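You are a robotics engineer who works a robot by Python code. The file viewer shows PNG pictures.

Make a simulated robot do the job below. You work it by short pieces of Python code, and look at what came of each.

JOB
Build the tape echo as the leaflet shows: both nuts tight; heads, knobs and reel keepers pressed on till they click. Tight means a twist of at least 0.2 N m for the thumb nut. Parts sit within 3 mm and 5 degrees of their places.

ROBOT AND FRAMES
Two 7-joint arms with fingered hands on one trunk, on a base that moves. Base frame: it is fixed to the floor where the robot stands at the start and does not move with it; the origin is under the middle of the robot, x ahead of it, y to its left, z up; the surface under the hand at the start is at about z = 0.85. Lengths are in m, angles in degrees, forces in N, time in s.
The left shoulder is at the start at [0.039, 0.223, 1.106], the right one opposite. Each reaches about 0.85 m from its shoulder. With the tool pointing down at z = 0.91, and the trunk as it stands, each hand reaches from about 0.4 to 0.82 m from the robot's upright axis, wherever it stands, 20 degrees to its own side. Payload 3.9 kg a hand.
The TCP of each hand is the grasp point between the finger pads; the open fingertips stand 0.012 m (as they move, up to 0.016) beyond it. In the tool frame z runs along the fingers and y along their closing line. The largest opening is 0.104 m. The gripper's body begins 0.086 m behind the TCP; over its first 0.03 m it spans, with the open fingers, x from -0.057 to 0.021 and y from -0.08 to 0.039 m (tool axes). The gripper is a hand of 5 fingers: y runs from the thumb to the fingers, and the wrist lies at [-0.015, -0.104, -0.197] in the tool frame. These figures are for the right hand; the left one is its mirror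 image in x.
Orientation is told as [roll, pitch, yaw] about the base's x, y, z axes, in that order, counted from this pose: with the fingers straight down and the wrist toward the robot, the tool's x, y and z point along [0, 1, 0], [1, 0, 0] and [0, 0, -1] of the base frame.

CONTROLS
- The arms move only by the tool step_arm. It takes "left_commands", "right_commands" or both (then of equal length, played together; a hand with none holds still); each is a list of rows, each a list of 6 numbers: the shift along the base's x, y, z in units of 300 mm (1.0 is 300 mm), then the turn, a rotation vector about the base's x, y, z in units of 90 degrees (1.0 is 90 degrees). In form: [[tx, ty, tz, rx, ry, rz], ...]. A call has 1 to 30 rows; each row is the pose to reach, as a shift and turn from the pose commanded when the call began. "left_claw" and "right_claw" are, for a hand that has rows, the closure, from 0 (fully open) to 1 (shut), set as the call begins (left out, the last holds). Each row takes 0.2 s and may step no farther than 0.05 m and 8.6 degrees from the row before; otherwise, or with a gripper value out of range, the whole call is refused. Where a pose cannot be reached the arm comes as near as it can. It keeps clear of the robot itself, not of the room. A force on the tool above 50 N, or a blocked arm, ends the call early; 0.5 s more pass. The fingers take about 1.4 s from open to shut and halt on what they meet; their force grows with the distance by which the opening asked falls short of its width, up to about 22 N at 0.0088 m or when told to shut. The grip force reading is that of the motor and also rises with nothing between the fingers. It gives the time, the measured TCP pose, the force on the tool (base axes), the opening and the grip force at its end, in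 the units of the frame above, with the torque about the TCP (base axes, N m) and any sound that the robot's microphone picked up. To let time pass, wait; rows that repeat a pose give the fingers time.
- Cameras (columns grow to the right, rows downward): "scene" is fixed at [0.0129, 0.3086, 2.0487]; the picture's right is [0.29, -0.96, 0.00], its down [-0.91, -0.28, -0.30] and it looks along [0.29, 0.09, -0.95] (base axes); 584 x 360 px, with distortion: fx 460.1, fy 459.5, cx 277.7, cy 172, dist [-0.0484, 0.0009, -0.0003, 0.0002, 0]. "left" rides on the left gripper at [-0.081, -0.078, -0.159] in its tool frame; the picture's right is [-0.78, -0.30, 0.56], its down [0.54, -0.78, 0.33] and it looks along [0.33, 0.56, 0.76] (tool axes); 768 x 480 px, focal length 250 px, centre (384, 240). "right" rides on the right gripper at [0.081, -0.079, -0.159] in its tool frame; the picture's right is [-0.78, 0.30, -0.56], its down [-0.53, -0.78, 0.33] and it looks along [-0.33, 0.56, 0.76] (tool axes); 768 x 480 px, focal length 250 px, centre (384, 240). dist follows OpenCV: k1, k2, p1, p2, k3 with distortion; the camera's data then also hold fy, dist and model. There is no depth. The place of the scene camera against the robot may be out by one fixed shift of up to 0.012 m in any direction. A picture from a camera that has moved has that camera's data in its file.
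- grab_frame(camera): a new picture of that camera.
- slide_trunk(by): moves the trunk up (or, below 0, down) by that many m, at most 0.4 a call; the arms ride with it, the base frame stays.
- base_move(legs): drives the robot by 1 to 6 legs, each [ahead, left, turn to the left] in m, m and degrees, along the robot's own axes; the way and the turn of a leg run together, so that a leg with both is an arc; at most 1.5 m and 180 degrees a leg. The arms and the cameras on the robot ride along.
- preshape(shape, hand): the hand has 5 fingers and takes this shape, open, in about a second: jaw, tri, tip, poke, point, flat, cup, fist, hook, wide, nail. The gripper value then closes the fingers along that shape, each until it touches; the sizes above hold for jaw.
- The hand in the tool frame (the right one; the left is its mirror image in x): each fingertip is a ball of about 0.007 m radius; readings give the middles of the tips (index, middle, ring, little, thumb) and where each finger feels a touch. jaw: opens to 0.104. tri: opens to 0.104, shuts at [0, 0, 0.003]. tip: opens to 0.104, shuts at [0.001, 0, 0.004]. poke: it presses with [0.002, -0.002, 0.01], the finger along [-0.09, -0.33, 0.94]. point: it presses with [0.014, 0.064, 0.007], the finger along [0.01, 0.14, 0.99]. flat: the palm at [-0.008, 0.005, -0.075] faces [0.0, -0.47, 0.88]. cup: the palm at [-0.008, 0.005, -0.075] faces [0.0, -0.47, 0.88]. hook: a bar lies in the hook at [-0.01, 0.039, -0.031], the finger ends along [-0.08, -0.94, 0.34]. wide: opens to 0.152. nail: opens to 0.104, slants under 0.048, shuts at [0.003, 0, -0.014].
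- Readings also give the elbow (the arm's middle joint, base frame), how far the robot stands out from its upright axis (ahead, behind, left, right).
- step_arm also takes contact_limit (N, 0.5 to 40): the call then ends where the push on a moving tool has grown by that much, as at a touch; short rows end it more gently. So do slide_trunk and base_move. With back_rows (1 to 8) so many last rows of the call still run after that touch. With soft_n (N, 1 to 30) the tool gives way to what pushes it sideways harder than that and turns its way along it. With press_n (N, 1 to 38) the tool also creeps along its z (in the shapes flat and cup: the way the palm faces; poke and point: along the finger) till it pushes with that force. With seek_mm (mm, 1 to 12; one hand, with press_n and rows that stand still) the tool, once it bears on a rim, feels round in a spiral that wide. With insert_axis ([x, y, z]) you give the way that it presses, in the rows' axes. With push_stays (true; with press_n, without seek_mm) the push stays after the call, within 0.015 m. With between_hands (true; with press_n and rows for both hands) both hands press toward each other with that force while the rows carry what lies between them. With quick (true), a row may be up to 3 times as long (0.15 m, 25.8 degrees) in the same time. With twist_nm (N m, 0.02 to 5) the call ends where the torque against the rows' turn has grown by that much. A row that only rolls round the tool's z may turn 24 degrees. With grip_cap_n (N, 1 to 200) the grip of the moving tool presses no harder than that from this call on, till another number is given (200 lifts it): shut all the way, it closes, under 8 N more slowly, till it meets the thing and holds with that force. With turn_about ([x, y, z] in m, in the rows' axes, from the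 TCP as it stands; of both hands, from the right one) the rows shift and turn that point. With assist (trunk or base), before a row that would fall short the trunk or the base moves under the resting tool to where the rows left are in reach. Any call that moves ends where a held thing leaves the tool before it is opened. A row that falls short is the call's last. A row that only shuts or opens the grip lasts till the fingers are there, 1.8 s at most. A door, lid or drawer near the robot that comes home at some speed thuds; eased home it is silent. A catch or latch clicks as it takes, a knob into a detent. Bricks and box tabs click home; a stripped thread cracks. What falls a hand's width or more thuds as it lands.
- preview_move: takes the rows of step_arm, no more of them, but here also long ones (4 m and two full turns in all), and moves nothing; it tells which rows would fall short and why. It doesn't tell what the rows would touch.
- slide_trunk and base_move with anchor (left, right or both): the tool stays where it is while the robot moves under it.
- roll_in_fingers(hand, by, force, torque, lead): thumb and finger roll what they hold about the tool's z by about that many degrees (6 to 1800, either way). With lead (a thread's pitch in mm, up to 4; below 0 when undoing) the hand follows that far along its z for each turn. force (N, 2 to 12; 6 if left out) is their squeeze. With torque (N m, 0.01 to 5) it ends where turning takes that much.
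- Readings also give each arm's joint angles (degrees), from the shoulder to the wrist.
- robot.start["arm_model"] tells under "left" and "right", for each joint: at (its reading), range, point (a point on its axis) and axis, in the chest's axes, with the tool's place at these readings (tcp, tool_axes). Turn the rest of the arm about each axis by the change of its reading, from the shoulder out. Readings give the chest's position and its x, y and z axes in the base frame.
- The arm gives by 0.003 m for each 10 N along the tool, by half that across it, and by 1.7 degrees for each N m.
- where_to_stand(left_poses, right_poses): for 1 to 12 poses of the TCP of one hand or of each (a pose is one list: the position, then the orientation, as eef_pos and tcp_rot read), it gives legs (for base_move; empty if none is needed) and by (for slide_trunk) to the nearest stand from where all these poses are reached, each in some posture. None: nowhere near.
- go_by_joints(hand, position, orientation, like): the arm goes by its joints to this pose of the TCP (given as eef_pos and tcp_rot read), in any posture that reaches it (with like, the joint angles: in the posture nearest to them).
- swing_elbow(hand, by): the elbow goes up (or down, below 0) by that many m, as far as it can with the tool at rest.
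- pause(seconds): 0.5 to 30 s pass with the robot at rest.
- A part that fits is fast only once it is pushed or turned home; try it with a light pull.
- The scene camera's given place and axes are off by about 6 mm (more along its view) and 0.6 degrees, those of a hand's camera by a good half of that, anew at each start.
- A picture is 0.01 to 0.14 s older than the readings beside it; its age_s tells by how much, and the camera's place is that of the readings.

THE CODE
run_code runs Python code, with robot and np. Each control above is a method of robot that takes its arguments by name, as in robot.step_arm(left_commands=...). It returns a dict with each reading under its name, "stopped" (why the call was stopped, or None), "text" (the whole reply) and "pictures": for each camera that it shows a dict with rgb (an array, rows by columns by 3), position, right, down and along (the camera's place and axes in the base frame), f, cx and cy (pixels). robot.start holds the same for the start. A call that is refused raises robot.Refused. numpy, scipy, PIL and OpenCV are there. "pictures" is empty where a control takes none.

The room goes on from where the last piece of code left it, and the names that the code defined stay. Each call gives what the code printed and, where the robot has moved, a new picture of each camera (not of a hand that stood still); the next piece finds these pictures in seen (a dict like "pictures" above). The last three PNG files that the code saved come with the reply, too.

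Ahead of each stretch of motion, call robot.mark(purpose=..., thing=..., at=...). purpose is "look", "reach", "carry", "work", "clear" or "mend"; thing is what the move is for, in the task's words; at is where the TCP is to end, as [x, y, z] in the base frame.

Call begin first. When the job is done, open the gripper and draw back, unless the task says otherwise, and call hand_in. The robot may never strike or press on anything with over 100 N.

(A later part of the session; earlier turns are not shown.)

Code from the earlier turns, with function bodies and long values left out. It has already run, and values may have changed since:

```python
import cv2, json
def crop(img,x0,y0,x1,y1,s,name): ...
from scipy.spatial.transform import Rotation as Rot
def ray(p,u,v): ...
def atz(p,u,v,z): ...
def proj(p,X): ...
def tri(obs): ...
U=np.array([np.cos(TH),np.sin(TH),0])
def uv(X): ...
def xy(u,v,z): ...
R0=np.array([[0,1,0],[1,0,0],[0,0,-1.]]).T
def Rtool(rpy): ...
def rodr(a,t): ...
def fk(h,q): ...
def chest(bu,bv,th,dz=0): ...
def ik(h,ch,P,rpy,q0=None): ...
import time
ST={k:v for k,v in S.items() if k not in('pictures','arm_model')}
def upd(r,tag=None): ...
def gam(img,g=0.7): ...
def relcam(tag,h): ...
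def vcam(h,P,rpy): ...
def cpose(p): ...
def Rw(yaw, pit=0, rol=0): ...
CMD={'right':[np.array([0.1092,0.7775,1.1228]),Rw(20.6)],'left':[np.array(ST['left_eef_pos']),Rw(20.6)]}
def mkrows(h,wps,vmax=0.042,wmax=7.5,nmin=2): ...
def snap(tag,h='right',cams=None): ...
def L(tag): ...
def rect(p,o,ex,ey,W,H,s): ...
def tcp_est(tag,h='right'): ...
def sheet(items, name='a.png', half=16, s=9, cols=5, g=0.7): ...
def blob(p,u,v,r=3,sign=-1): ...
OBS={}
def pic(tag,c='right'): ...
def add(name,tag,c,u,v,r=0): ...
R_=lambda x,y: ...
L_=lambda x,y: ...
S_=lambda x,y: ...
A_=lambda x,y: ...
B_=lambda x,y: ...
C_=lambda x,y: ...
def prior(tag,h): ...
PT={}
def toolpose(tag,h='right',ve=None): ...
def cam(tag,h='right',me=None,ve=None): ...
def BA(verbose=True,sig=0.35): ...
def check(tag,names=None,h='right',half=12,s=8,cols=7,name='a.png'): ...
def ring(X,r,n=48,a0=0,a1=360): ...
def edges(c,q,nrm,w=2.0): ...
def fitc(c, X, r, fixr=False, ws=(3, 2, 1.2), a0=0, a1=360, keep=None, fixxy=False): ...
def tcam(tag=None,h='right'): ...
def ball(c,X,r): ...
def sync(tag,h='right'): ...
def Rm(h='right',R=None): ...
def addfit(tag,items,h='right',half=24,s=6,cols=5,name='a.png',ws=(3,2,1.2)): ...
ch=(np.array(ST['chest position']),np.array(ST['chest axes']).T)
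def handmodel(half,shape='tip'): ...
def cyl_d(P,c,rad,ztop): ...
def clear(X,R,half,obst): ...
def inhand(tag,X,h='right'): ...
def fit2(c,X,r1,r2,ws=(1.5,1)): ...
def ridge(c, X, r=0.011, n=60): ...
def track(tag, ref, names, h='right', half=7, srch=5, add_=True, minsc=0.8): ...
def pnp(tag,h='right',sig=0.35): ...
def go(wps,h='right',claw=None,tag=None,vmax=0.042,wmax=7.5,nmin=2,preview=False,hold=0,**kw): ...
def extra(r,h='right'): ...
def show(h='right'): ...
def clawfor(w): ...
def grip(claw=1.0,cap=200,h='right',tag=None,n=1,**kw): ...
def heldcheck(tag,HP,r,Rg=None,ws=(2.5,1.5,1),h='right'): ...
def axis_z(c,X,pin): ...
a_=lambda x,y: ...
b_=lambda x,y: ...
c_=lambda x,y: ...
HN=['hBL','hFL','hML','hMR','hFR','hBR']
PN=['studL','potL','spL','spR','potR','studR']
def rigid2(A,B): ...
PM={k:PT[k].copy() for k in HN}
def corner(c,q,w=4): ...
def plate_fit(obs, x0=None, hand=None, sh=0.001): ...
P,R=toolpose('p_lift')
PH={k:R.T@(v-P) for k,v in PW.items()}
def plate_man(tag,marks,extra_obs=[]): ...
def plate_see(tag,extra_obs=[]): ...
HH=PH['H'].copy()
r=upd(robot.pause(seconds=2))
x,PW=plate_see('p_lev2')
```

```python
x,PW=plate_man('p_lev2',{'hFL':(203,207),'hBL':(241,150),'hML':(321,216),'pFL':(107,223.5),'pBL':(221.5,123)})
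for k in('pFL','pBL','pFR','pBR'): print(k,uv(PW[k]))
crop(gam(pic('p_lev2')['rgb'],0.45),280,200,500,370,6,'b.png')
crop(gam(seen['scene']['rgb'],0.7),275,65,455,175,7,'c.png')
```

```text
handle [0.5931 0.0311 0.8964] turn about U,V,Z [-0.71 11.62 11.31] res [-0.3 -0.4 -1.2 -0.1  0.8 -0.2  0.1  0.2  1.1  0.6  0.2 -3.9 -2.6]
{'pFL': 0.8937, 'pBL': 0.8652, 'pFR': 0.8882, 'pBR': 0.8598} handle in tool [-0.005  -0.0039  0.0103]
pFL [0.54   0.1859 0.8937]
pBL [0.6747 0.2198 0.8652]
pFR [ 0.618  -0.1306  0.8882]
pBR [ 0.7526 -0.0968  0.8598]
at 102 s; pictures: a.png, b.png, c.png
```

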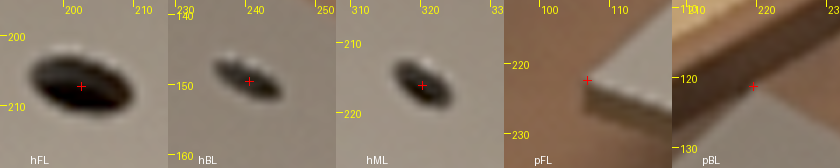

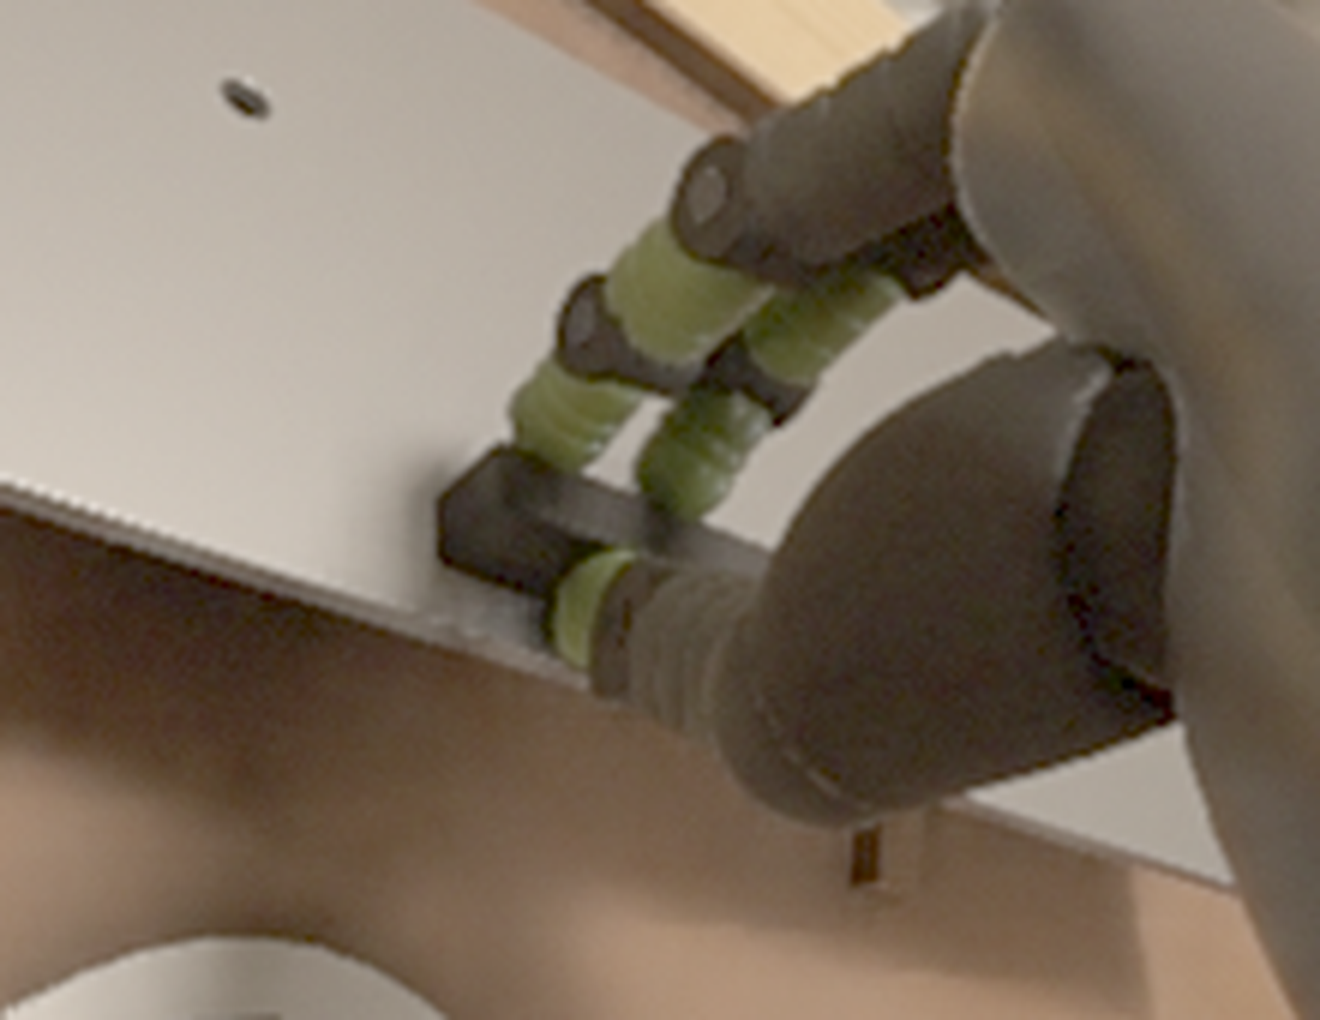

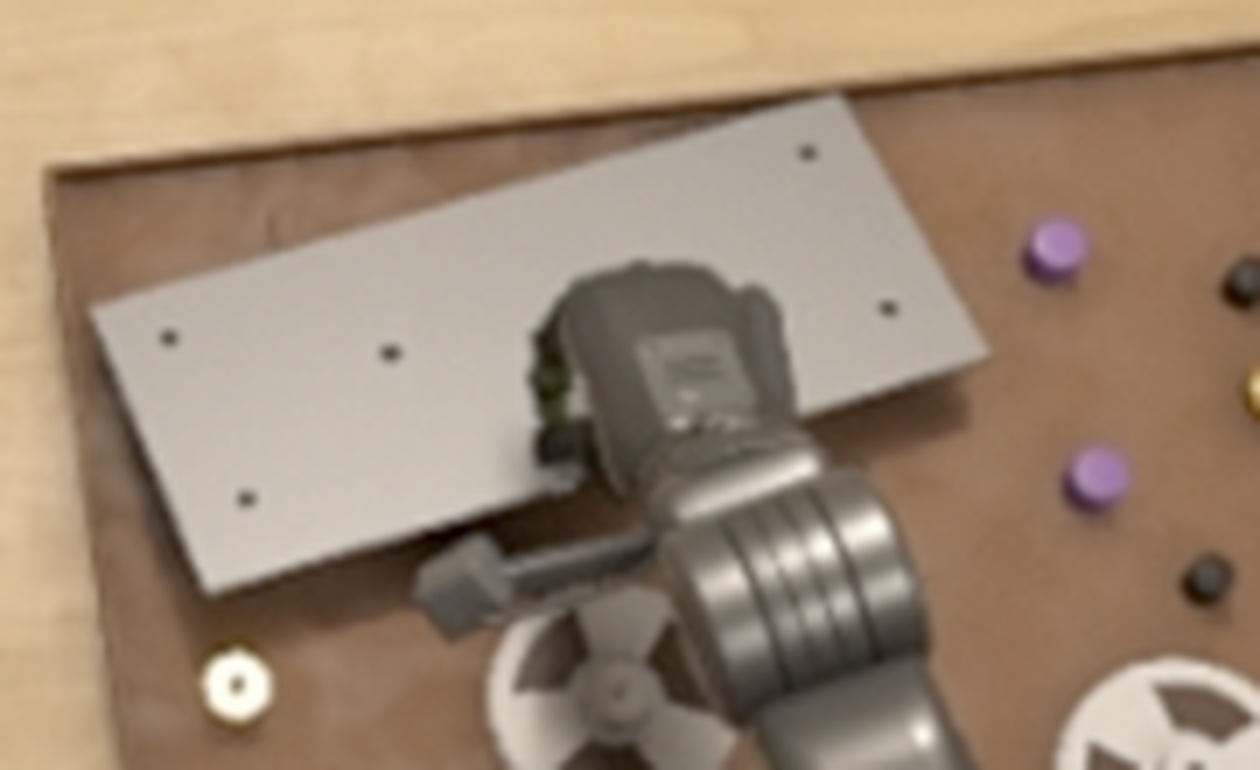

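```python
robot.mark(purpose='mend',thing='deck plate, slipping in the pinch: back onto its supports',at=list(CMD['right'][0]-[0,0,0.024]))
r=go([(CMD['right'][0]+xy(-0.004,0,-0.012),Rw(-3,8)),(CMD['right'][0]+xy(-0.004,0.001,-0.028),Rw(-7,5))],vmax=0.004,wmax=2,contact_limit=8,tag='p_set')
print(r['right_fingertips'])
c=tcam('start')
def on_x(c,u,v,x):
    o,d=ray(c,u,v);return o+d*(x-o[0])/d[0]
crop(gam(pic('start')['rgb'],0.5),330,180,500,390,5,'a.png')
```

```text
!! off by [-1.6  0.5  4.1]
right t 105.0 uv [0.5905 0.0383 0.8833] rot [0.1, -5.3, 14.2] Fuv [-0.9 -0.3  2.8] T [-0.09, 0.03, 0.17] w 0.0049 gf 22.1 stop 
   right_touch: [[0.002, 0.0027, 0.0026], [-0.0088, 0.0037, 0.0022], -, -, [0.0024, -0.0103, 0.0037]]
[[0.0018, 0.0066, 0.0023], [-0.0087, 0.0071, 0.0015], [-0.0257, -0.0039, -0.0652], [-0.0369, -0.0062, -0.0707], [0.0023, -0.0136, 0.0031]]
at 105 s; pictures: scene, right, a.png
```

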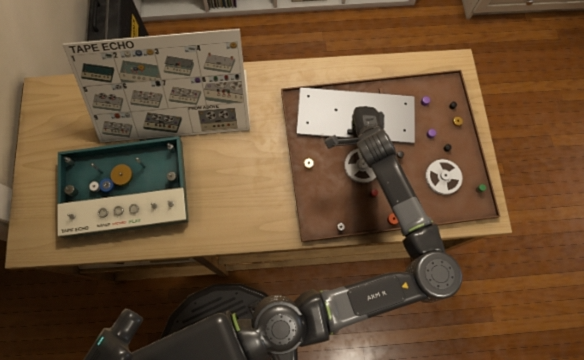

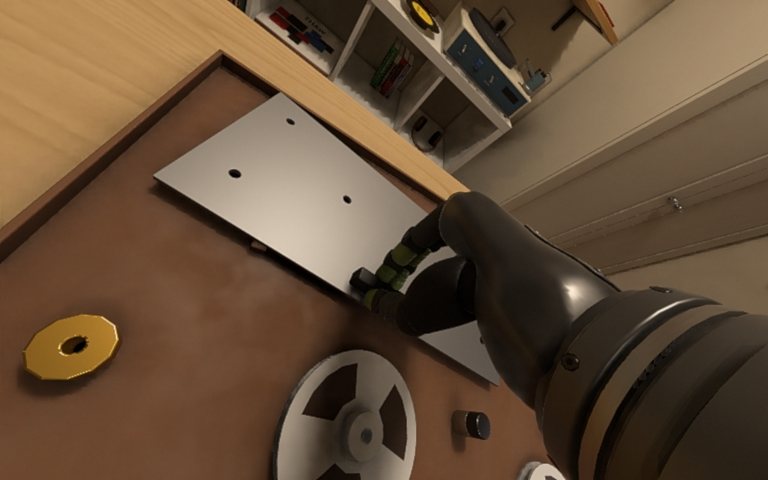

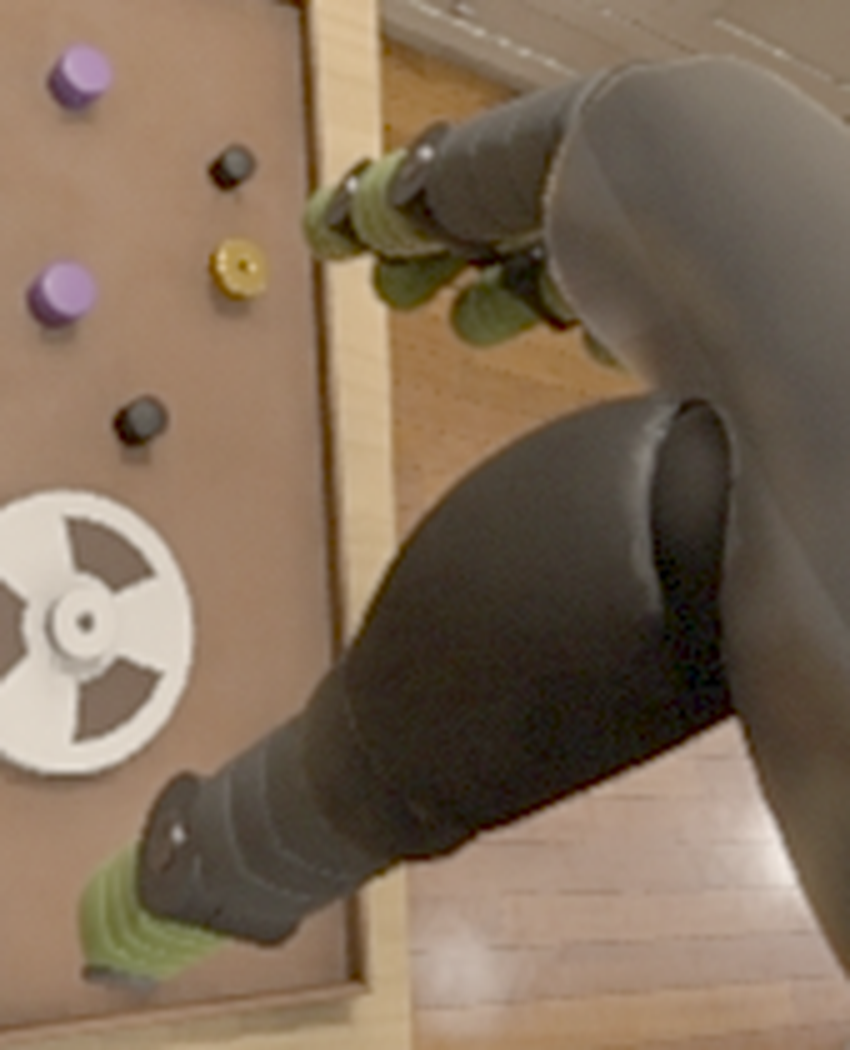

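```python
addfit('p_set',[('nut1',.013),('reel1',.0118),('black',.0088)],ws=(3,2,1),half=30,s=5,cols=5,name='b.png');pnp('p_set')
HH=np.array([0,-0.002,0.009])
x,PW=plate_man('p_set',{'hFL':(234.5,173.5),'hBL':(290.5,121),'hML':(347,199),'pFL':(153,176),'pBL':(281,92),'pFR':(498,384)})
for k in('pFL','pBL','pFR','pBR'): print(k,uv(PW[k]))
c=tcam('start');f=lambda x,y:(330+x/5-.5,180+y/5-.5)
for n,q,xx in(('idx DIP pin',(353,184),.015),('idx PIP pin',(426,153),.017),('idx tip',(345,222),.006),('thumb tip',(135,915),0),('thumb IP pin',(178,833),.010),('thumb IP mid',(225,860),0),('thumb prox mid',(380,760),0)): print(n,on_x(c,*f(*q),xx))
c=cam('p_hov');print('tray back-left top corner',uv(atz(c,260,75,0.862)),uv(atz(c,260,75,0.866)), tri([(cam('p_hov'),260,75),(cam('y_hov'),419.3,102),(cam('start'),83.5,63.5),(cam('p_set'),220,50)]))
print(uv(atz(cam('p_set'),260,247,0.861)),uv(atz(cam('p_lev2'),430,345,0.861)))
```

```text
nut1 [-0.6  0.8  0. ] 24.7
reel1 [-0.2  0.1  0. ] 24.3
black [-0.3 -0.1  0. ] 17.3
pnp [ 0.4 -0.8 -0.6] [-0.01 -0.02 -0.07] {'nut1': [0.2, -0.2], 'reel1': [-0.3, 0.5], 'black': [0.0, -0.1]}
handle [0.5877 0.0372 0.8723] turn about U,V,Z [ -0.34  -0.39 -11.76] res [-0.6 -0.2  0.4 -0.5  0.9 -0.4 -0.   0.2 -0.5  2.1 -0.5 -0.2 -1.1 -1.  -0.4]
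{'pFL': 0.863, 'pBL': 0.864, 'pFR': 0.8648, 'pBR': 0.8658} handle in tool [-0.001  -0.0041  0.0095]
pFL [0.6008 0.2001 0.863 ]
pBL [0.7408 0.1777 0.864 ]
pFR [ 0.5488 -0.1218  0.8648]
pBR [ 0.6888 -0.1442  0.8658]
idx DIP pin [ 0.015   0.0516 -0.0146]
idx PIP pin [ 0.017   0.043  -0.0386]
idx tip [0.006  0.0584 0.0021]
thumb tip [ 0.     -0.0597  0.0029]
thumb IP pin [ 0.01   -0.053  -0.0201]
thumb IP mid [ 0.     -0.0524 -0.0152]
thumb prox mid [ 0.     -0.0411 -0.0416]
tray back-left top corner [0.7425 0.2321 0.862 ] [0.7381 0.23   0.866 ] (array([0.6073, 0.4802, 0.8648]), array([0.0003, 0.0007, 0.0006, 0.0008]))
[0.5866 0.1293 0.861 ] [ 0.5971 -0.0589  0.861 ]
at 105 s; pictures: b.png, a.png
```

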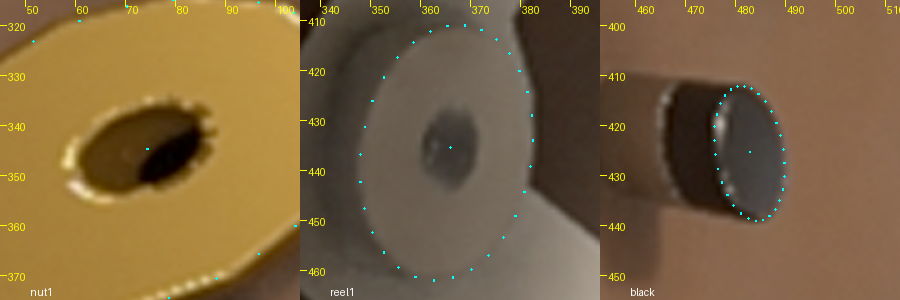

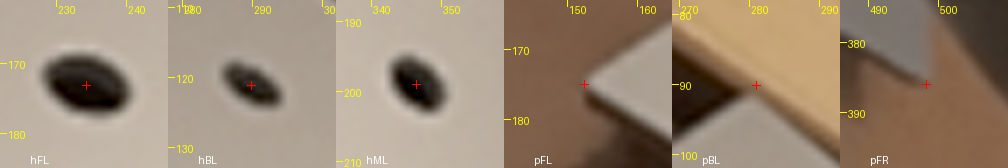

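```python
def plate_frame(PW):
    e=PW['hFL']-PW['hFR'];e[2]=0;e/=np.linalg.norm(e);n=np.array([e[1],-e[0],0]);return n,e,np.degrees(np.arctan2(n[1],n[0]))-21
n0,e0,y0=plate_frame(PM);print('front edge',(PM['H']-(PM['pFL']+PM['pFR'])/2)@n0,'along',(PM['H']-(PM['hFL']+PM['hFR'])/2)@e0)
n,e,yp=plate_frame(PW);print(yp)
CMD['right'][0]=toolpose('p_set')[0].copy()
R=Rot.from_matrix(toolpose('p_set')[1]@R0.T);CMD['right'][1]=Rw(-6.8,5.3)
Hc=PW['H'].copy();Hc[2]=PM['hFL'][2]
Rg=Rw(yp,21.5);X=Hc-0.0049*n+[0,0,0.0087]
robot.mark(purpose='mend',thing='deck plate: new grip, thumb on the front edge and fingers behind the handle',at=list(X))
r=go([(X+[0,0,0.014],Rg)],claw=clawfor(0.032),hold=2,vmax=0.01,wmax=5,tag='p_hov2');print(r['right_fingertips'],r['right_joint angles'])
addfit('p_hov2',[('nut1',.013),('reel1',.0118),('black',.0088),('knob2',.011)],ws=(3,2,1),half=30,s=5,cols=5,name='b.png');pnp('p_hov2')
c=cam('p_hov2');print({k:proj(c,PW[k]).round(1) for k in PW})
```

```text
front edge 0.013093771747231768 along -1.0748000164730213e-05
-9.14979299953526
right t 109.0 uv [0.5831 0.0366 0.8843] rot [0.2, -21.1, 11.9] Fuv [-0.2  0.8 -0.6] T [0.01, 0.02, -0.03] w 0.03 gf 0.0 stop 
[[0.0088, 0.0217, 0.0036], [-0.009, 0.022, 0.0039], [-0.0244, -0.0067, -0.0546], [-0.0362, -0.0088, -0.0624], [0.0003, -0.0226, 0.0023]] [109.5, 111.3, -112.8, 109.8, -142.6, 36.9, -124.8]
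nut1 [0.1 0.5 0. ] 24.4
reel1 [0.2 0.2 0. ] 24.4
black [0.2 0.7 0. ] 17.2
knob2 [ 0.8 -2.2  0. ] 22.0
pnp [-0.1 -0.5 -0.2] [ 0.03  0.02 -0.01] {'nut1': [0.0, -0.1], 'reel1': [-0.1, 0.1], 'black': [0.5, 0.1], 'knob2': [-0.7, -0.0]}
{'hBL': array([271.1, 143.3]), 'hFL': array([224.7, 180.9]), 'hML': array([331.7, 209.2]), 'hMR': array([419.6, 268.2]), 'hFR': array([473.4, 333.7]), 'hBR': array([462.9, 278.9]), 'pFL': array([142.8, 176.7]), 'pBL': array([259.5, 119.8]), 'pFR': array([498.5, 375.9]), 'pBR': array([471.7, 274.4]), 'H': array([376.3, 285.4])}
at 109 s; pictures: scene, right, b.png
```

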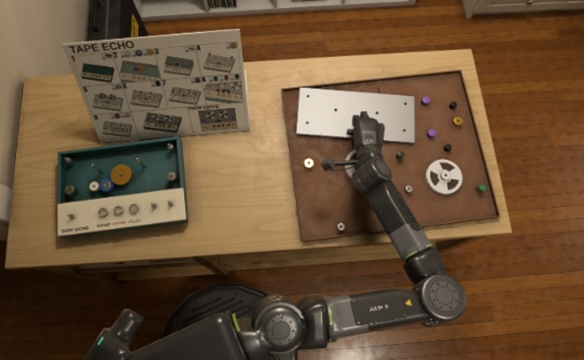

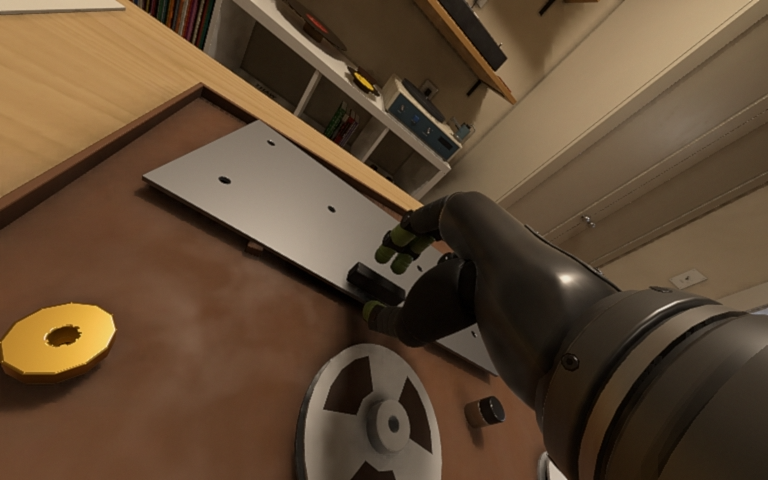

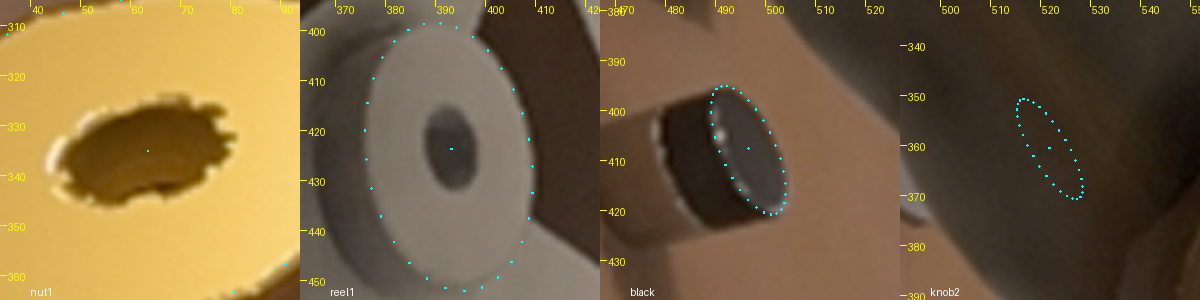

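```python
del OBS['knob2'][('p_hov2','right')];pnp('p_hov2');sync('p_hov2')
c=cam('p_hov2');zp=PM['hFL'][2];A=[];Bq=[]
for k,q,rr in(('hFL',(224.7,180),8),('hBL',(271,142.7),6),('hML',(331.7,209),6),('hMR',(419.6,268),4)):
    q=blob(c,*q,rr);A.append(PM[k]);Bq.append(atz(c,*q,zp))
t,d,res,Rz=rigid2(np.array(A),np.array(Bq));print(t,res)
PW={k:np.r_[Rz@v[:2]+d,v[2]] for k,v in PM.items()};n,e,yp=plate_frame(PW);print(yp,uv(PW['H']))
Hc=np.r_[PW['H'][:2],zp];Rg=Rw(yp,21.5);X=Hc-0.0045*n+[0,0,0.0087]
ft=np.array(ST['right_fingertips'])
for nm,i in(('index',0),('middle',1),('thumb',4)):
    d_=X+Rm(R=Rg)@ft[i]-Hc;print(nm,np.round([d_@n*1000,d_@e*1000,d_[2]*1000],1))
r=go([(X+[0,0,0.007],Rg),(X-[0,0,0.001],Rg)],vmax=0.003,contact_limit=3,tag='p_low')
P,R=toolpose('p_low');ft=np.array(ST['right_fingertips'])
for nm,i in(('index',0),('middle',1),('thumb',4)):
    d_=P+R@ft[i]-Hc;print(nm,np.round([d_@n*1000,d_@e*1000,d_[2]*1000],1))
crop(gam(pic('p_low')['rgb'],0.45),320,225,450,345,7,'a.png')
```

```text
pnp [-0.2 -0.5 -0.1] [-0.01 -0.01 -0.03] {'nut1': [0.1, -0.0], 'reel1': [-0.2, 0.1], 'black': [0.2, 0.0]}
sync [ 0.6 -1.3 -3.5] rot err [0.1  0.46 0.06]
-11.551087069386575 [[-0.0736  0.0493]
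 [-0.0541  0.2087]
 [ 0.2265 -0.2952]
 [-0.0988  0.0373]]
-8.93841800889284 [0.5874 0.0373 0.873 ]
index [17.   8.8 13.3]
middle [17.4 -9.  13.1]
thumb [-24.7   0.3  -1.7]
!! off by [-1.2  1.9  3.4]
right t 111.1 uv [0.5817 0.0399 0.8758] rot [0.1, -21.0, 11.9] Fuv [0.3 0.2 1.9] T [-0.03, 0.02, 0.0] w 0.0309 gf 0.1 stop stopped in row 6 (right hand): the force on the tool changed by as much as was asked; the 
   right_touch: [-, -, -, -, [0.0029, -0.0249, 0.0124]]
index [15.9 10.8 14.8]
middle [16.3 -7.  14.6]
thumb [-25.    1.9  -0.4]
at 111 s; pictures: scene, right, a.png
```

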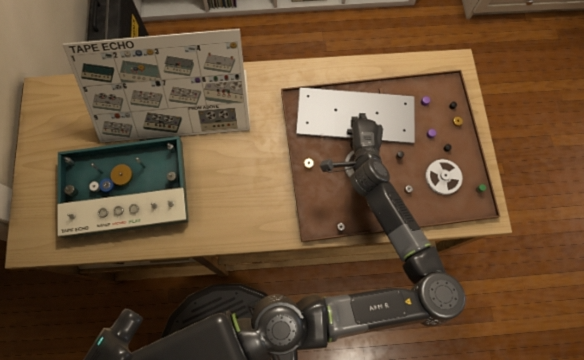

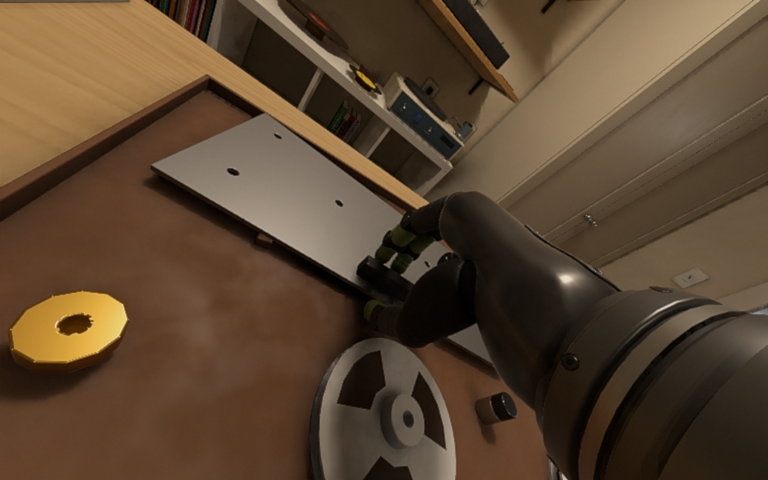

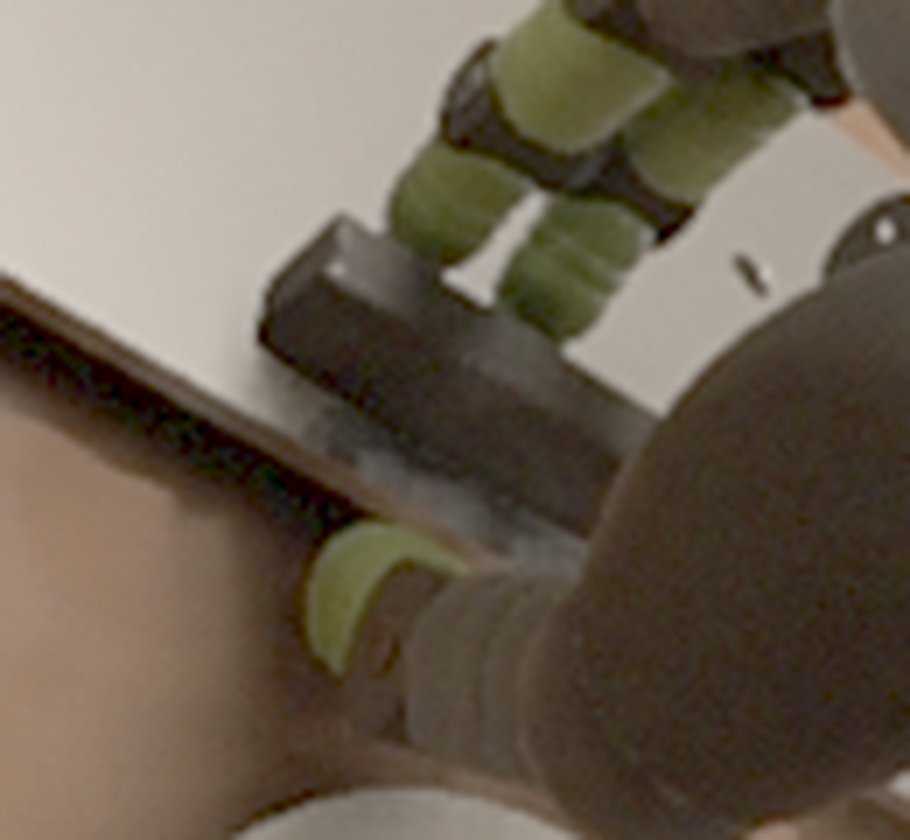

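```python
CMD['right'][0]=toolpose('p_low')[0].copy()
r=go([(CMD['right'][0]-0.0015*e+0.0005*n-[0,0,0.002],None)],vmax=0.002)
r=grip(1.0,200,tag='p_grip2',n=2)
P,R=toolpose('p_grip2');ft=np.array(ST['right_fingertips'])
for nm,i in(('index',0),('middle',1),('thumb',4)):
    d_=P+R@ft[i]-Hc;print(nm,np.round([d_@n*1000,d_@e*1000,d_[2]*1000],1))
PH={k:R.T@(v-P) for k,v in PW.items()};HH=PH['H'].copy();print(HH)
x,PW=plate_see('p_grip2')
crop(gam(pic('p_grip2')['rgb'],0.45),320,225,450,345,7,'b.png')
```

```text
right t 112.4 uv [0.5817 0.0374 0.8748] rot [0.2, -21.0, 11.9] Fuv [-1.6  1.7  5.5] T [0.02, 0.08, -0.02] w 0.0299 gf 0.0 stop 
   right_touch: [-, -, -, -, [0.0038, -0.026, 0.0115]]
right t 114.1 uv [0.5823 0.0358 0.8736] rot [0.0, -21.0, 11.9] Fuv [0.7 0.4 2.6] T [-0.03, 0.09, 0.03] w 0.0158 gf 22.1 stop 
   right_mean force: [-0.18, 0.73, 3.11]
   right_touch: [[0.0099, 0.011, 0.0018], [-0.0094, 0.0108, 0.005], -, -, [0.0001, -0.0095, 0.004]]
  tips [0.0098, 0.0131, 0.0045] [0.0002, -0.0144, 0.0018]
index [9.1 7.6 8.3]
middle [ 10.2 -11.4   9.5]
thumb [-17.6  -2.    1. ]
[0.0022 0.0046 0.0013]
handle [0.588  0.0371 0.8726] turn about U,V,Z [ -0.12  -0.13 -11.69] res [-0.1 -0.1 -0.   0.   0.2  0.1  0.4  0.  -0.2]
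handle [0.5879 0.0369 0.8727] turn about U,V,Z [ -0.03  -0.16 -11.59] res [-0.  -0.  -0.2 -0.7  0.5  0.1 -0.5  0.   0.5  1.6 -0.3 -0.2  0.4 -0.1 -0.2]
{'pFL': 0.8643, 'pBL': 0.8647, 'pFR': 0.8644, 'pBR': 0.8648} handle in tool [0.0019 0.005  0.0018]
at 114 s; pictures: scene, right, a.png, b.png
```

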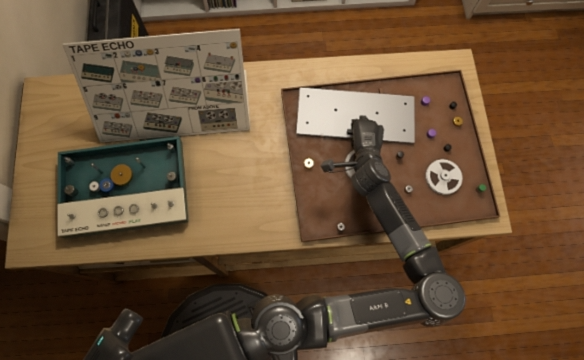

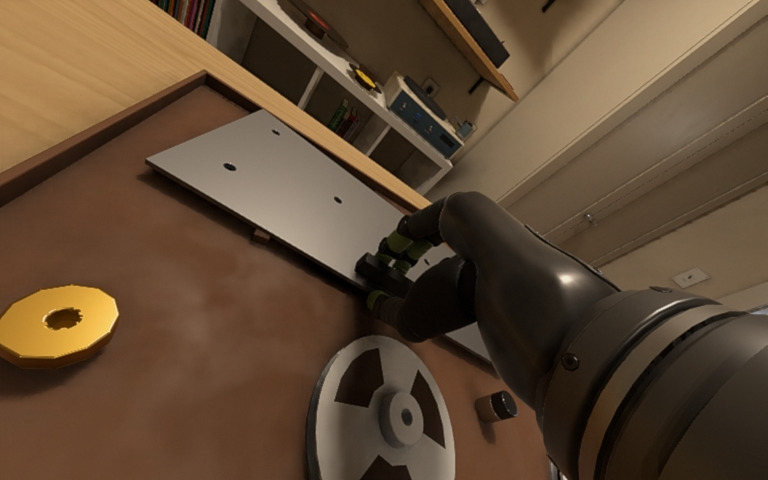

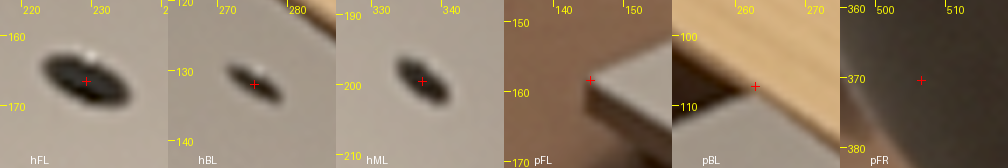

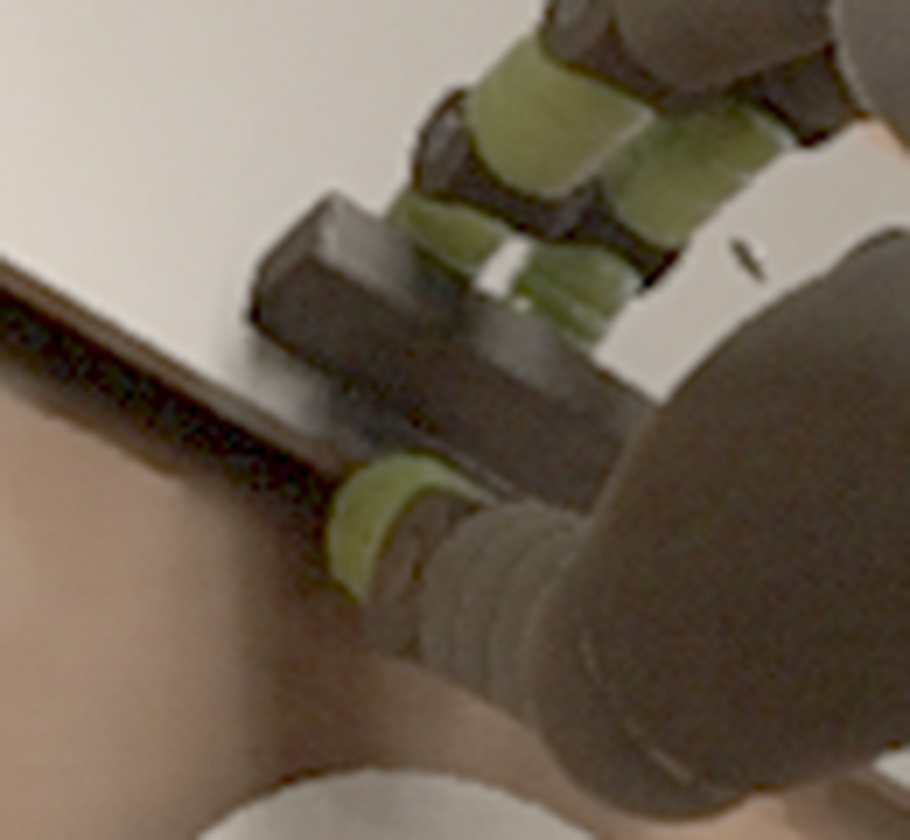

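```python
CMD['right'][0]=toolpose('p_grip2')[0].copy()
robot.mark(purpose='carry',thing='deck plate onto the chassis',at=list(xy(0.458,0.673,0.912)))
r=go([(CMD['right'][0]-0.005*n+[0,0,0.016],None)],vmax=0.004,tag='p_liftB');print(r['right_fingertips'])
x,PW=plate_see('p_liftB')
r=upd(robot.pause(seconds=1.5));print(uv(r['right_mean force']),uv(r['right_wrist_torque']),r['right_fingertips'],r['right_gripper_force']);snap('p_liftC')
x,PW=plate_see('p_liftC')
crop(gam(pic('p_liftC')['rgb'],0.45),320,225,450,345,7,'b.png')
```

```text
right t 116.2 uv [0.5778 0.0381 0.8893] rot [-0.3, -21.1, 12.0] Fuv [-0.   0.4 -4.9] T [-0.08, 0.29, 0.04] w 0.0152 gf 22.0 stop 
   right_touch: [[0.0087, 0.011, 0.0017], [-0.0093, 0.0109, 0.002], -, -, [0.0001, -0.0103, 0.0031]]
[[0.0099, 0.0144, 0.0037], [-0.0092, 0.0146, 0.0038], [-0.0254, -0.0041, -0.0663], [-0.0368, -0.0046, -0.0708], [0.0002, -0.0144, 0.0018]]
handle [0.585  0.0391 0.8888] turn about U,V,Z [-0.34  3.76 -9.9 ] res [-0.3 -0.1 -0.   0.1  0.5  0.1  0.9 -0.  -0.6]
handle [0.5847 0.0388 0.8892] turn about U,V,Z [-0.13  3.94 -9.65] res [-0.3 -0.3 -1.3 -0.6  0.8  0.6 -0.1  0.1  2.7  1.  -0.1 -0.4  0.8 -0.3 -0.4]
{'pFL': 0.881, 'pBL': 0.8713, 'pFR': 0.8826, 'pBR': 0.8729} handle in tool [0.0015 0.0053 0.0023]
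[ 0.2167  0.1739 -5.1   ] [0.0422 0.3052 0.02  ] [[0.0099, 0.0144, 0.0037], [-0.0092, 0.0146, 0.0038], [-0.0254, -0.0041, -0.0663], [-0.0368, -0.0046, -0.0708], [0.0007, -0.0149, 0.0021]] 22.1
handle [0.5848 0.0394 0.8891] turn about U,V,Z [  0.54   3.65 -11.99] res [-0.2 -0.1 -0.   0.1  0.4  0.1  0.7  0.1 -0.5]
handle [0.5848 0.0394 0.8891] turn about U,V,Z [  0.56   3.67 -11.97] res [-0.2 -0.2 -0.1  0.   0.4  0.2 -0.1  0.   0.2  0.1 -0.  -0.   0.7  0.1 -0.5]
{'pFL': 0.8826, 'pBL': 0.8735, 'pFR': 0.8807, 'pBR': 0.8716} handle in tool [0.0021 0.0054 0.0024]
at 118 s; pictures: scene, right, a.png, b.png
```

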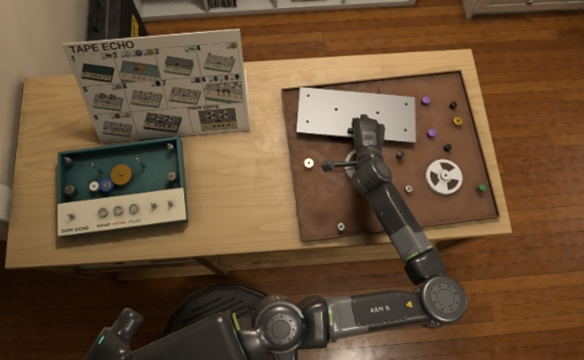

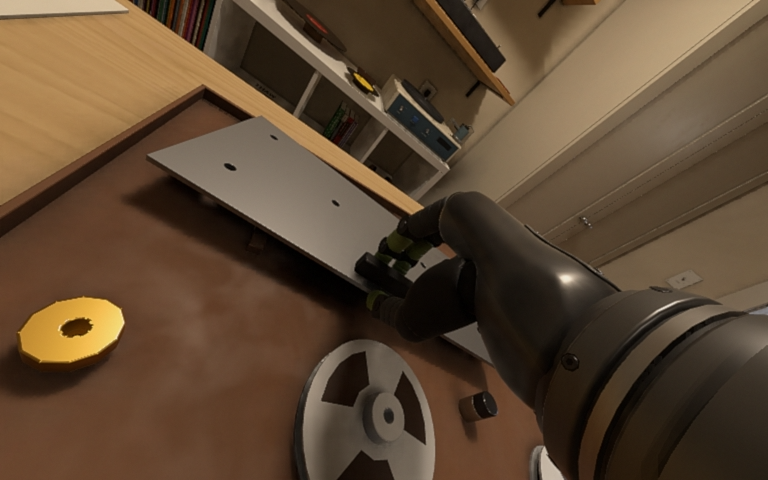

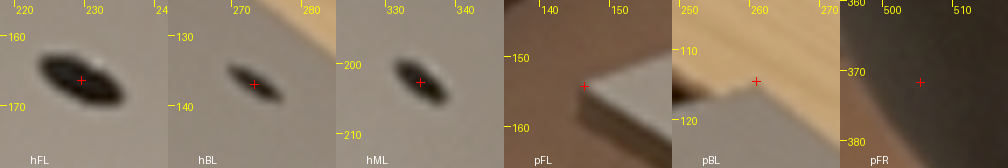

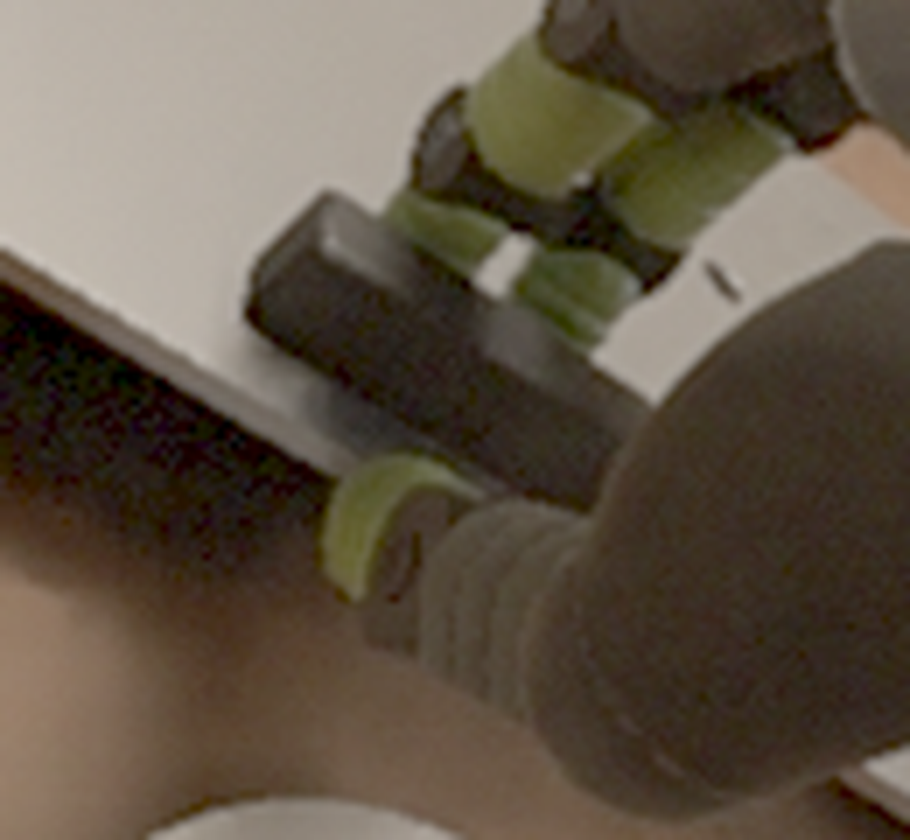

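```python
import io,contextlib
def quiet(f,*a,**k):
    with contextlib.redirect_stdout(io.StringIO()): return f(*a,**k)
def quick_pose(p,tag0):
    c=dict(cam(tag0));c['rgb']=p['rgb'];P,R=toolpose(tag0);Wp={k:P+R@v for k,v in PH.items()};I=np.asarray(c['rgb']).astype(float).mean(2);m={}
    D=cv2.GaussianBlur(I,(0,0),1.5)-cv2.medianBlur(I.astype(np.uint8),17)
    for k in('hFL','hBL','hML'):
        x0,y0=np.round(proj(c,Wp[k])).astype(int);s=9;j,i=np.unravel_index(np.argmin(D[y0-s:y0+s+1,x0-s:x0+s+1]),(2*s+1,2*s+1));m[k]=(x0-s+i,y0-s+j)
    x,_=quiet(plate_fit,[(c,k,np.array(blob(c,*q,7))) for k,q in m.items()],hand=P+R@HH,sh=0.001);return np.degrees(uv(x[3:])).round(2)
HH=PH['H'].copy();fr=[]
for i in range(10):
    r=robot.grab_frame(camera='right');fr.append(r['pictures']['right']);time.sleep(0.03)
for p in fr: print(p['age_s'],quick_pose(p,'p_liftC'))
print(r.get('taken'),r['text'])
```

```text
0.032 [  0.56   3.63 -11.98]
0.032 [  0.56   3.62 -11.98]
0.032 [  0.55   3.62 -11.99]
0.032 [  0.56   3.63 -11.99]
0.032 [  0.56   3.62 -11.99]
0.032 [  0.55   3.62 -11.99]
0.032 [  0.57   3.63 -11.97]
0.032 [  0.56   3.62 -11.98]
0.032 [  0.57   3.62 -11.98]
0.032 [  0.56   3.62 -11.99]
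 taken
at 118 s; pictures: none, as the robot has not moved
```

```python
tF,dF,res,RzF=rigid2(np.array([PM[k] for k in HN]),np.array([PT[k] for k in PN]));print(tF,res.round(1).tolist())
def plate_goal(tag,x,ztop):
    # hand pose that puts the plate level, its holes over the posts, with its top at ztop
    P,R=toolpose(tag);Rp=Rot.from_rotvec(x[3:]);dR=Rot.from_euler('z',tF,degrees=True)*Rp.inv()
    Hg=np.r_[RzF@PM['H'][:2]+dF,ztop+PM['H'][2]-PM['hFL'][2]]
    return Hg+dR.apply(P-x[:3]),dR*CMD['right'][1],dR
sync('p_liftC')
Xg,Rg,dR=plate_goal('p_liftC',x,0.944);print(uv(Xg),Rg.as_euler('xyz',degrees=True))
P0_=CMD['right'][0];Rl=Rot.from_euler('z',-13,degrees=True)*Rg
for um in(0.50,0.54):
    w=[(P0_+xy(-0.008,0,0.045),Rl),(xy(um+0.01,0.13,0.975),Rot.from_euler('z',-8,degrees=True)*Rg),(xy(um,0.35,0.98),Rot.from_euler('z',-3,degrees=True)*Rg),(Xg+xy(0.015,-0.07,0.022),Rg),(Xg,Rg)]
    go(w+[(Xg-[0,0,0.04],Rg)],preview=True)
    for p_,r_ in w: print(*[np.round(a,1) for a in ik('right',ch,p_,r_.as_euler('xyz',degrees=True))])
```

```text
1.0816668064080788 [[0.0, 0.5], [-0.5, 0.4], [0.1, -0.3], [0.0, 0.1], [-0.1, -0.3], [0.4, -0.3]]
sync [1.3 1.6 0.8] rot err [-0.22  0.42 -0.17]
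[0.4568 0.6716 0.9522] [ -0.4074 -25.1831  25.2811]
21 right hand would fall short: row 7, 8, 9, 10, 11, 12, 13, 14, 15, 16, 17, 18, 19, 20, 21 (row 7: joint 4 at its end (1 is at the shoulder); short by 0.007 m and 0.0 degrees; another posture of the arm reaches the last pose; with assist the robot looks for a place from which the rows are in reach)
[  93.3  114.4  -95.4  115.8 -143.8   36.  -119.4] 0.0 20.2 [ 0.1 -0.   1.1]
[ 101.2  119.2  -92.4  136.3 -139.5   51.1 -121.6] 0.0 7.7 [ 0.1 -0.   1.1]
[ 113.8   73.6 -106.1  144.  -147.1   88.1  -88.1] 13.9 0.0 [0.3 0.  1.1]
[ 126.4   12.8 -118.8  121.4 -127.    92.3  -52.4] 0.0 22.6 [0.4 0.3 1.3]
[ 122.3    0.  -117.9  109.1 -124.5   92.3  -51.2] 0.0 22.7 [0.4 0.4 1.2]
20 every row is in reach
[  93.3  114.4  -95.4  115.8 -143.8   36.  -119.4] 0.0 20.2 [ 0.1 -0.   1.1]
[  81.3  112.6  -78.8  129.4 -142.7   45.8 -112.3] 0.0 14.6 [ 0.1 -0.   1.1]
[ 103.2   74.4  -96.   139.3 -149.9   84.8  -92.5] 0.0 4.7 [0.3 0.  1.1]
[ 126.4   12.8 -118.8  121.4 -127.    92.3  -52.4] 0.0 22.6 [0.4 0.3 1.3]
[ 122.3    0.  -117.9  109.1 -124.5   92.3  -51.2] 0.0 22.7 [0.4 0.4 1.2]
at 118 s; pictures: scene
```

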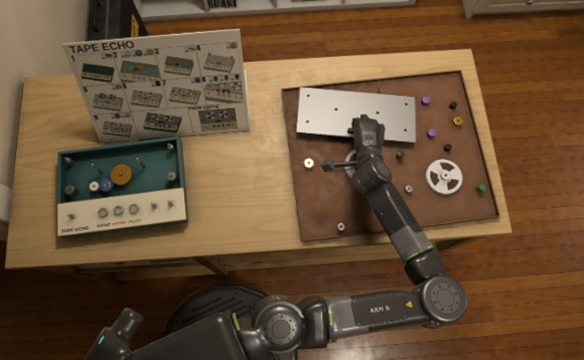

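```python
LBR,e1=tri([(cam('leaf'),353,331),(cam('y_hov'),331,84.5),(cam('y_up'),522,438),(cam('start','scene'),249,131.5)])
LTL,e2=tri([(cam('y_up'),588,37),(cam('standA'),483.5,114.3),(cam('start','scene'),63,43.5)])
LTR,e3=tri([(cam('leaf'),477,169),(cam('b_up'),624,82),(cam('start','scene'),240,28.5)])
print(uv(LBR),e1,uv(LTL),e2,uv(LTR),e3)
ln=np.cross(LTL-LTR,LTR-LBR);ln/=np.linalg.norm(ln);ln*=np.sign(-ln@U);print(uv(ln))
w=[(P0_+xy(-0.008,0,0.045),Rot.from_euler('z',-11,degrees=True)*Rg),(xy(0.548,0.13,0.99),Rot.from_euler('z',-3,degrees=True)*Rg),(xy(0.542,0.35,0.995),Rg),(Xg+xy(0.015,-0.07,0.024),Rg),(Xg,Rg)]
rows,_,_=mkrows('right',w,vmax=0.03,wmax=3);P,R=toolpose('p_liftC')
for rw in rows:
    Pn=P+np.array(rw[:3])*0.3;Rn=Rot.from_rotvec(np.array(rw[3:])*np.pi/2).as_matrix()@R
    cs={k:Pn+Rn@PH[k] for k in('pBL','pBR','pFL','pFR')}
    print(uv(Pn).round(3),'leaf gap',[round(1000*((cs[k]-LBR)@ln)) for k in('pBL','pBR')],'v',round(uv(cs['pBL'])[1],3),'z',round(min(c_[2] for c_ in cs.values()),3))
go(w,vmax=0.03,wmax=3,preview=True)
```

```text
[0.6224 0.3283 0.8532] [0.0012 0.0028 0.0017 0.0043] [0.7687 0.7487 1.1137] [0.001  0.001  0.0008] [0.7744 0.328  1.1149] [0.0004 0.0003 0.0003]
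[-0.8647 -0.0104  0.5022]
[0.578 0.037 0.898] leaf gap [-81, -34] v 0.179 z 0.882
[0.575 0.037 0.917] leaf gap [-66, -22] v 0.181 z 0.906
[0.568 0.042 0.944] leaf gap [-41, -6] v 0.191 z 0.936
[0.561 0.061 0.964] leaf gap [-20, 3] v 0.217 z 0.955
[0.555 0.086 0.978] leaf gap [-4, 9] v 0.247 z 0.969
[0.551 0.113 0.987] leaf gap [9, 13] v 0.278 z 0.979
[0.547 0.141 0.991] leaf gap [17, 15] v 0.308 z 0.982
[0.545 0.17  0.992] leaf gap [20, 16] v 0.339 z 0.984
[0.544 0.198 0.993] leaf gap [22, 15] v 0.369 z 0.985
[0.545 0.227 0.994] leaf gap [23, 14] v 0.399 z 0.985
[0.545 0.256 0.994] leaf gap [24, 12] v 0.428 z 0.986
[0.546 0.285 0.995] leaf gap [24, 11] v 0.458 z 0.986
[0.545 0.314 0.995] leaf gap [25, 11] v 0.487 z 0.987
[0.543 0.342 0.995] leaf gap [27, 12] v 0.516 z 0.987
[0.539 0.371 0.995] leaf gap [30, 16] v 0.544 z 0.987
[0.533 0.399 0.994] leaf gap [35, 20] v 0.573 z 0.986
[0.526 0.427 0.993] leaf gap [40, 26] v 0.6 z 0.985
[0.517 0.455 0.992] leaf gap [46, 32] v 0.628 z 0.983
[0.508 0.482 0.99 ] leaf gap [53, 38] v 0.655 z 0.981
[0.499 0.509 0.987] leaf gap [59, 44] v 0.683 z 0.979
[0.491 0.536 0.984] leaf gap [65, 50] v 0.71 z 0.976
[0.482 0.564 0.981] leaf gap [70, 56] v 0.737 z 0.973
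[0.474 0.591 0.978] leaf gap [75, 60] v 0.765 z 0.969
[0.468 0.619 0.972] leaf gap [78, 63] v 0.792 z 0.964
[0.462 0.645 0.963] leaf gap [78, 63] v 0.819 z 0.955
[0.458 0.664 0.955] leaf gap [77, 62] v 0.837 z 0.947
[0.457 0.672 0.952] leaf gap [77, 62] v 0.845 z 0.944
27 every row is in reach
at 118 s; pictures: scene
```

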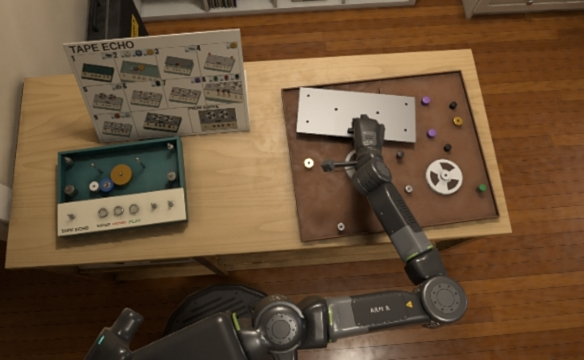

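```python
w=[(P0_+xy(-0.008,0,0.045),Rot.from_euler('z',-11,degrees=True)*Rg),(xy(0.54,0.13,1.005),Rot.from_euler('z',-3,degrees=True)*Rg),(xy(0.54,0.35,1.01),Rg),(Xg+xy(0.015,-0.07,0.026),Rg),(Xg,Rg)]
rows,_,_=mkrows('right',w,vmax=0.029,wmax=3);t=robot.preview_move(right_commands=rows)['text'];print(len(rows),t[:200])
if t.startswith('every row'):
    r=go(w,vmax=0.029,wmax=3,tag='p_over');snap('p_overL','left');print(r['right_fingertips'],r['right_joint angles'])
    x,PW=plate_see('p_over')
    crop(gam(pic('p_overL','left')['rgb']),468,0,768,230,5,'b.png')
```

```text
28 every row is in reach
right fingertips at the last pose, as now bent (base frame): [[0.195, 0.806, 0.954], [0.203, 0.788, 0.955], [0.167, 0.754, 1.01], [0.169, 0.742, 1.014], [0.173, 0.785, 0.944]]
right t 124.5 uv [0.4569 0.6717 0.9524] rot [-0.4, -24.8, 25.2] Fuv [ 0.3  0.1 -5.1] T [-0.14, 0.23, -0.03] w 0.0154 gf 21.9 stop 
   right_touch: [[0.0084, 0.0109, 0.0019], [-0.0086, 0.0112, 0.0012], -, -, [-0.0007, -0.0106, 0.0039]]
[[0.0078, 0.0146, 0.0038], [-0.0073, 0.0146, 0.0037], [-0.0254, -0.0041, -0.0663], [-0.0368, -0.0046, -0.0708], [0.0001, -0.0153, 0.0008]] [113.7, 4.6, -109.7, 110.0, -131.6, 100.4, -57.3]
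handle [0.4623 0.6742 0.9519] turn about U,V,Z [-1.6   0.7   2.41] res [-0.  -0.  -0.   0.1  0.1 -0.1 -0.  -0.4 -0.3]
handle [0.4621 0.6741 0.9522] turn about U,V,Z [-1.5   0.91  2.48] res [-0.2 -0.7 -0.7  0.   0.1  0.3  0.6  0.7  0.6 -0.2  0.2  0.2 -0.1 -0.5 -0.2]
{'pFL': 0.94, 'pBL': 0.9375, 'pFR': 0.9482, 'pBR': 0.9457} handle in tool [0.0015 0.0048 0.0024]
at 124 s; pictures: scene, right, left, a.png, b.png
```

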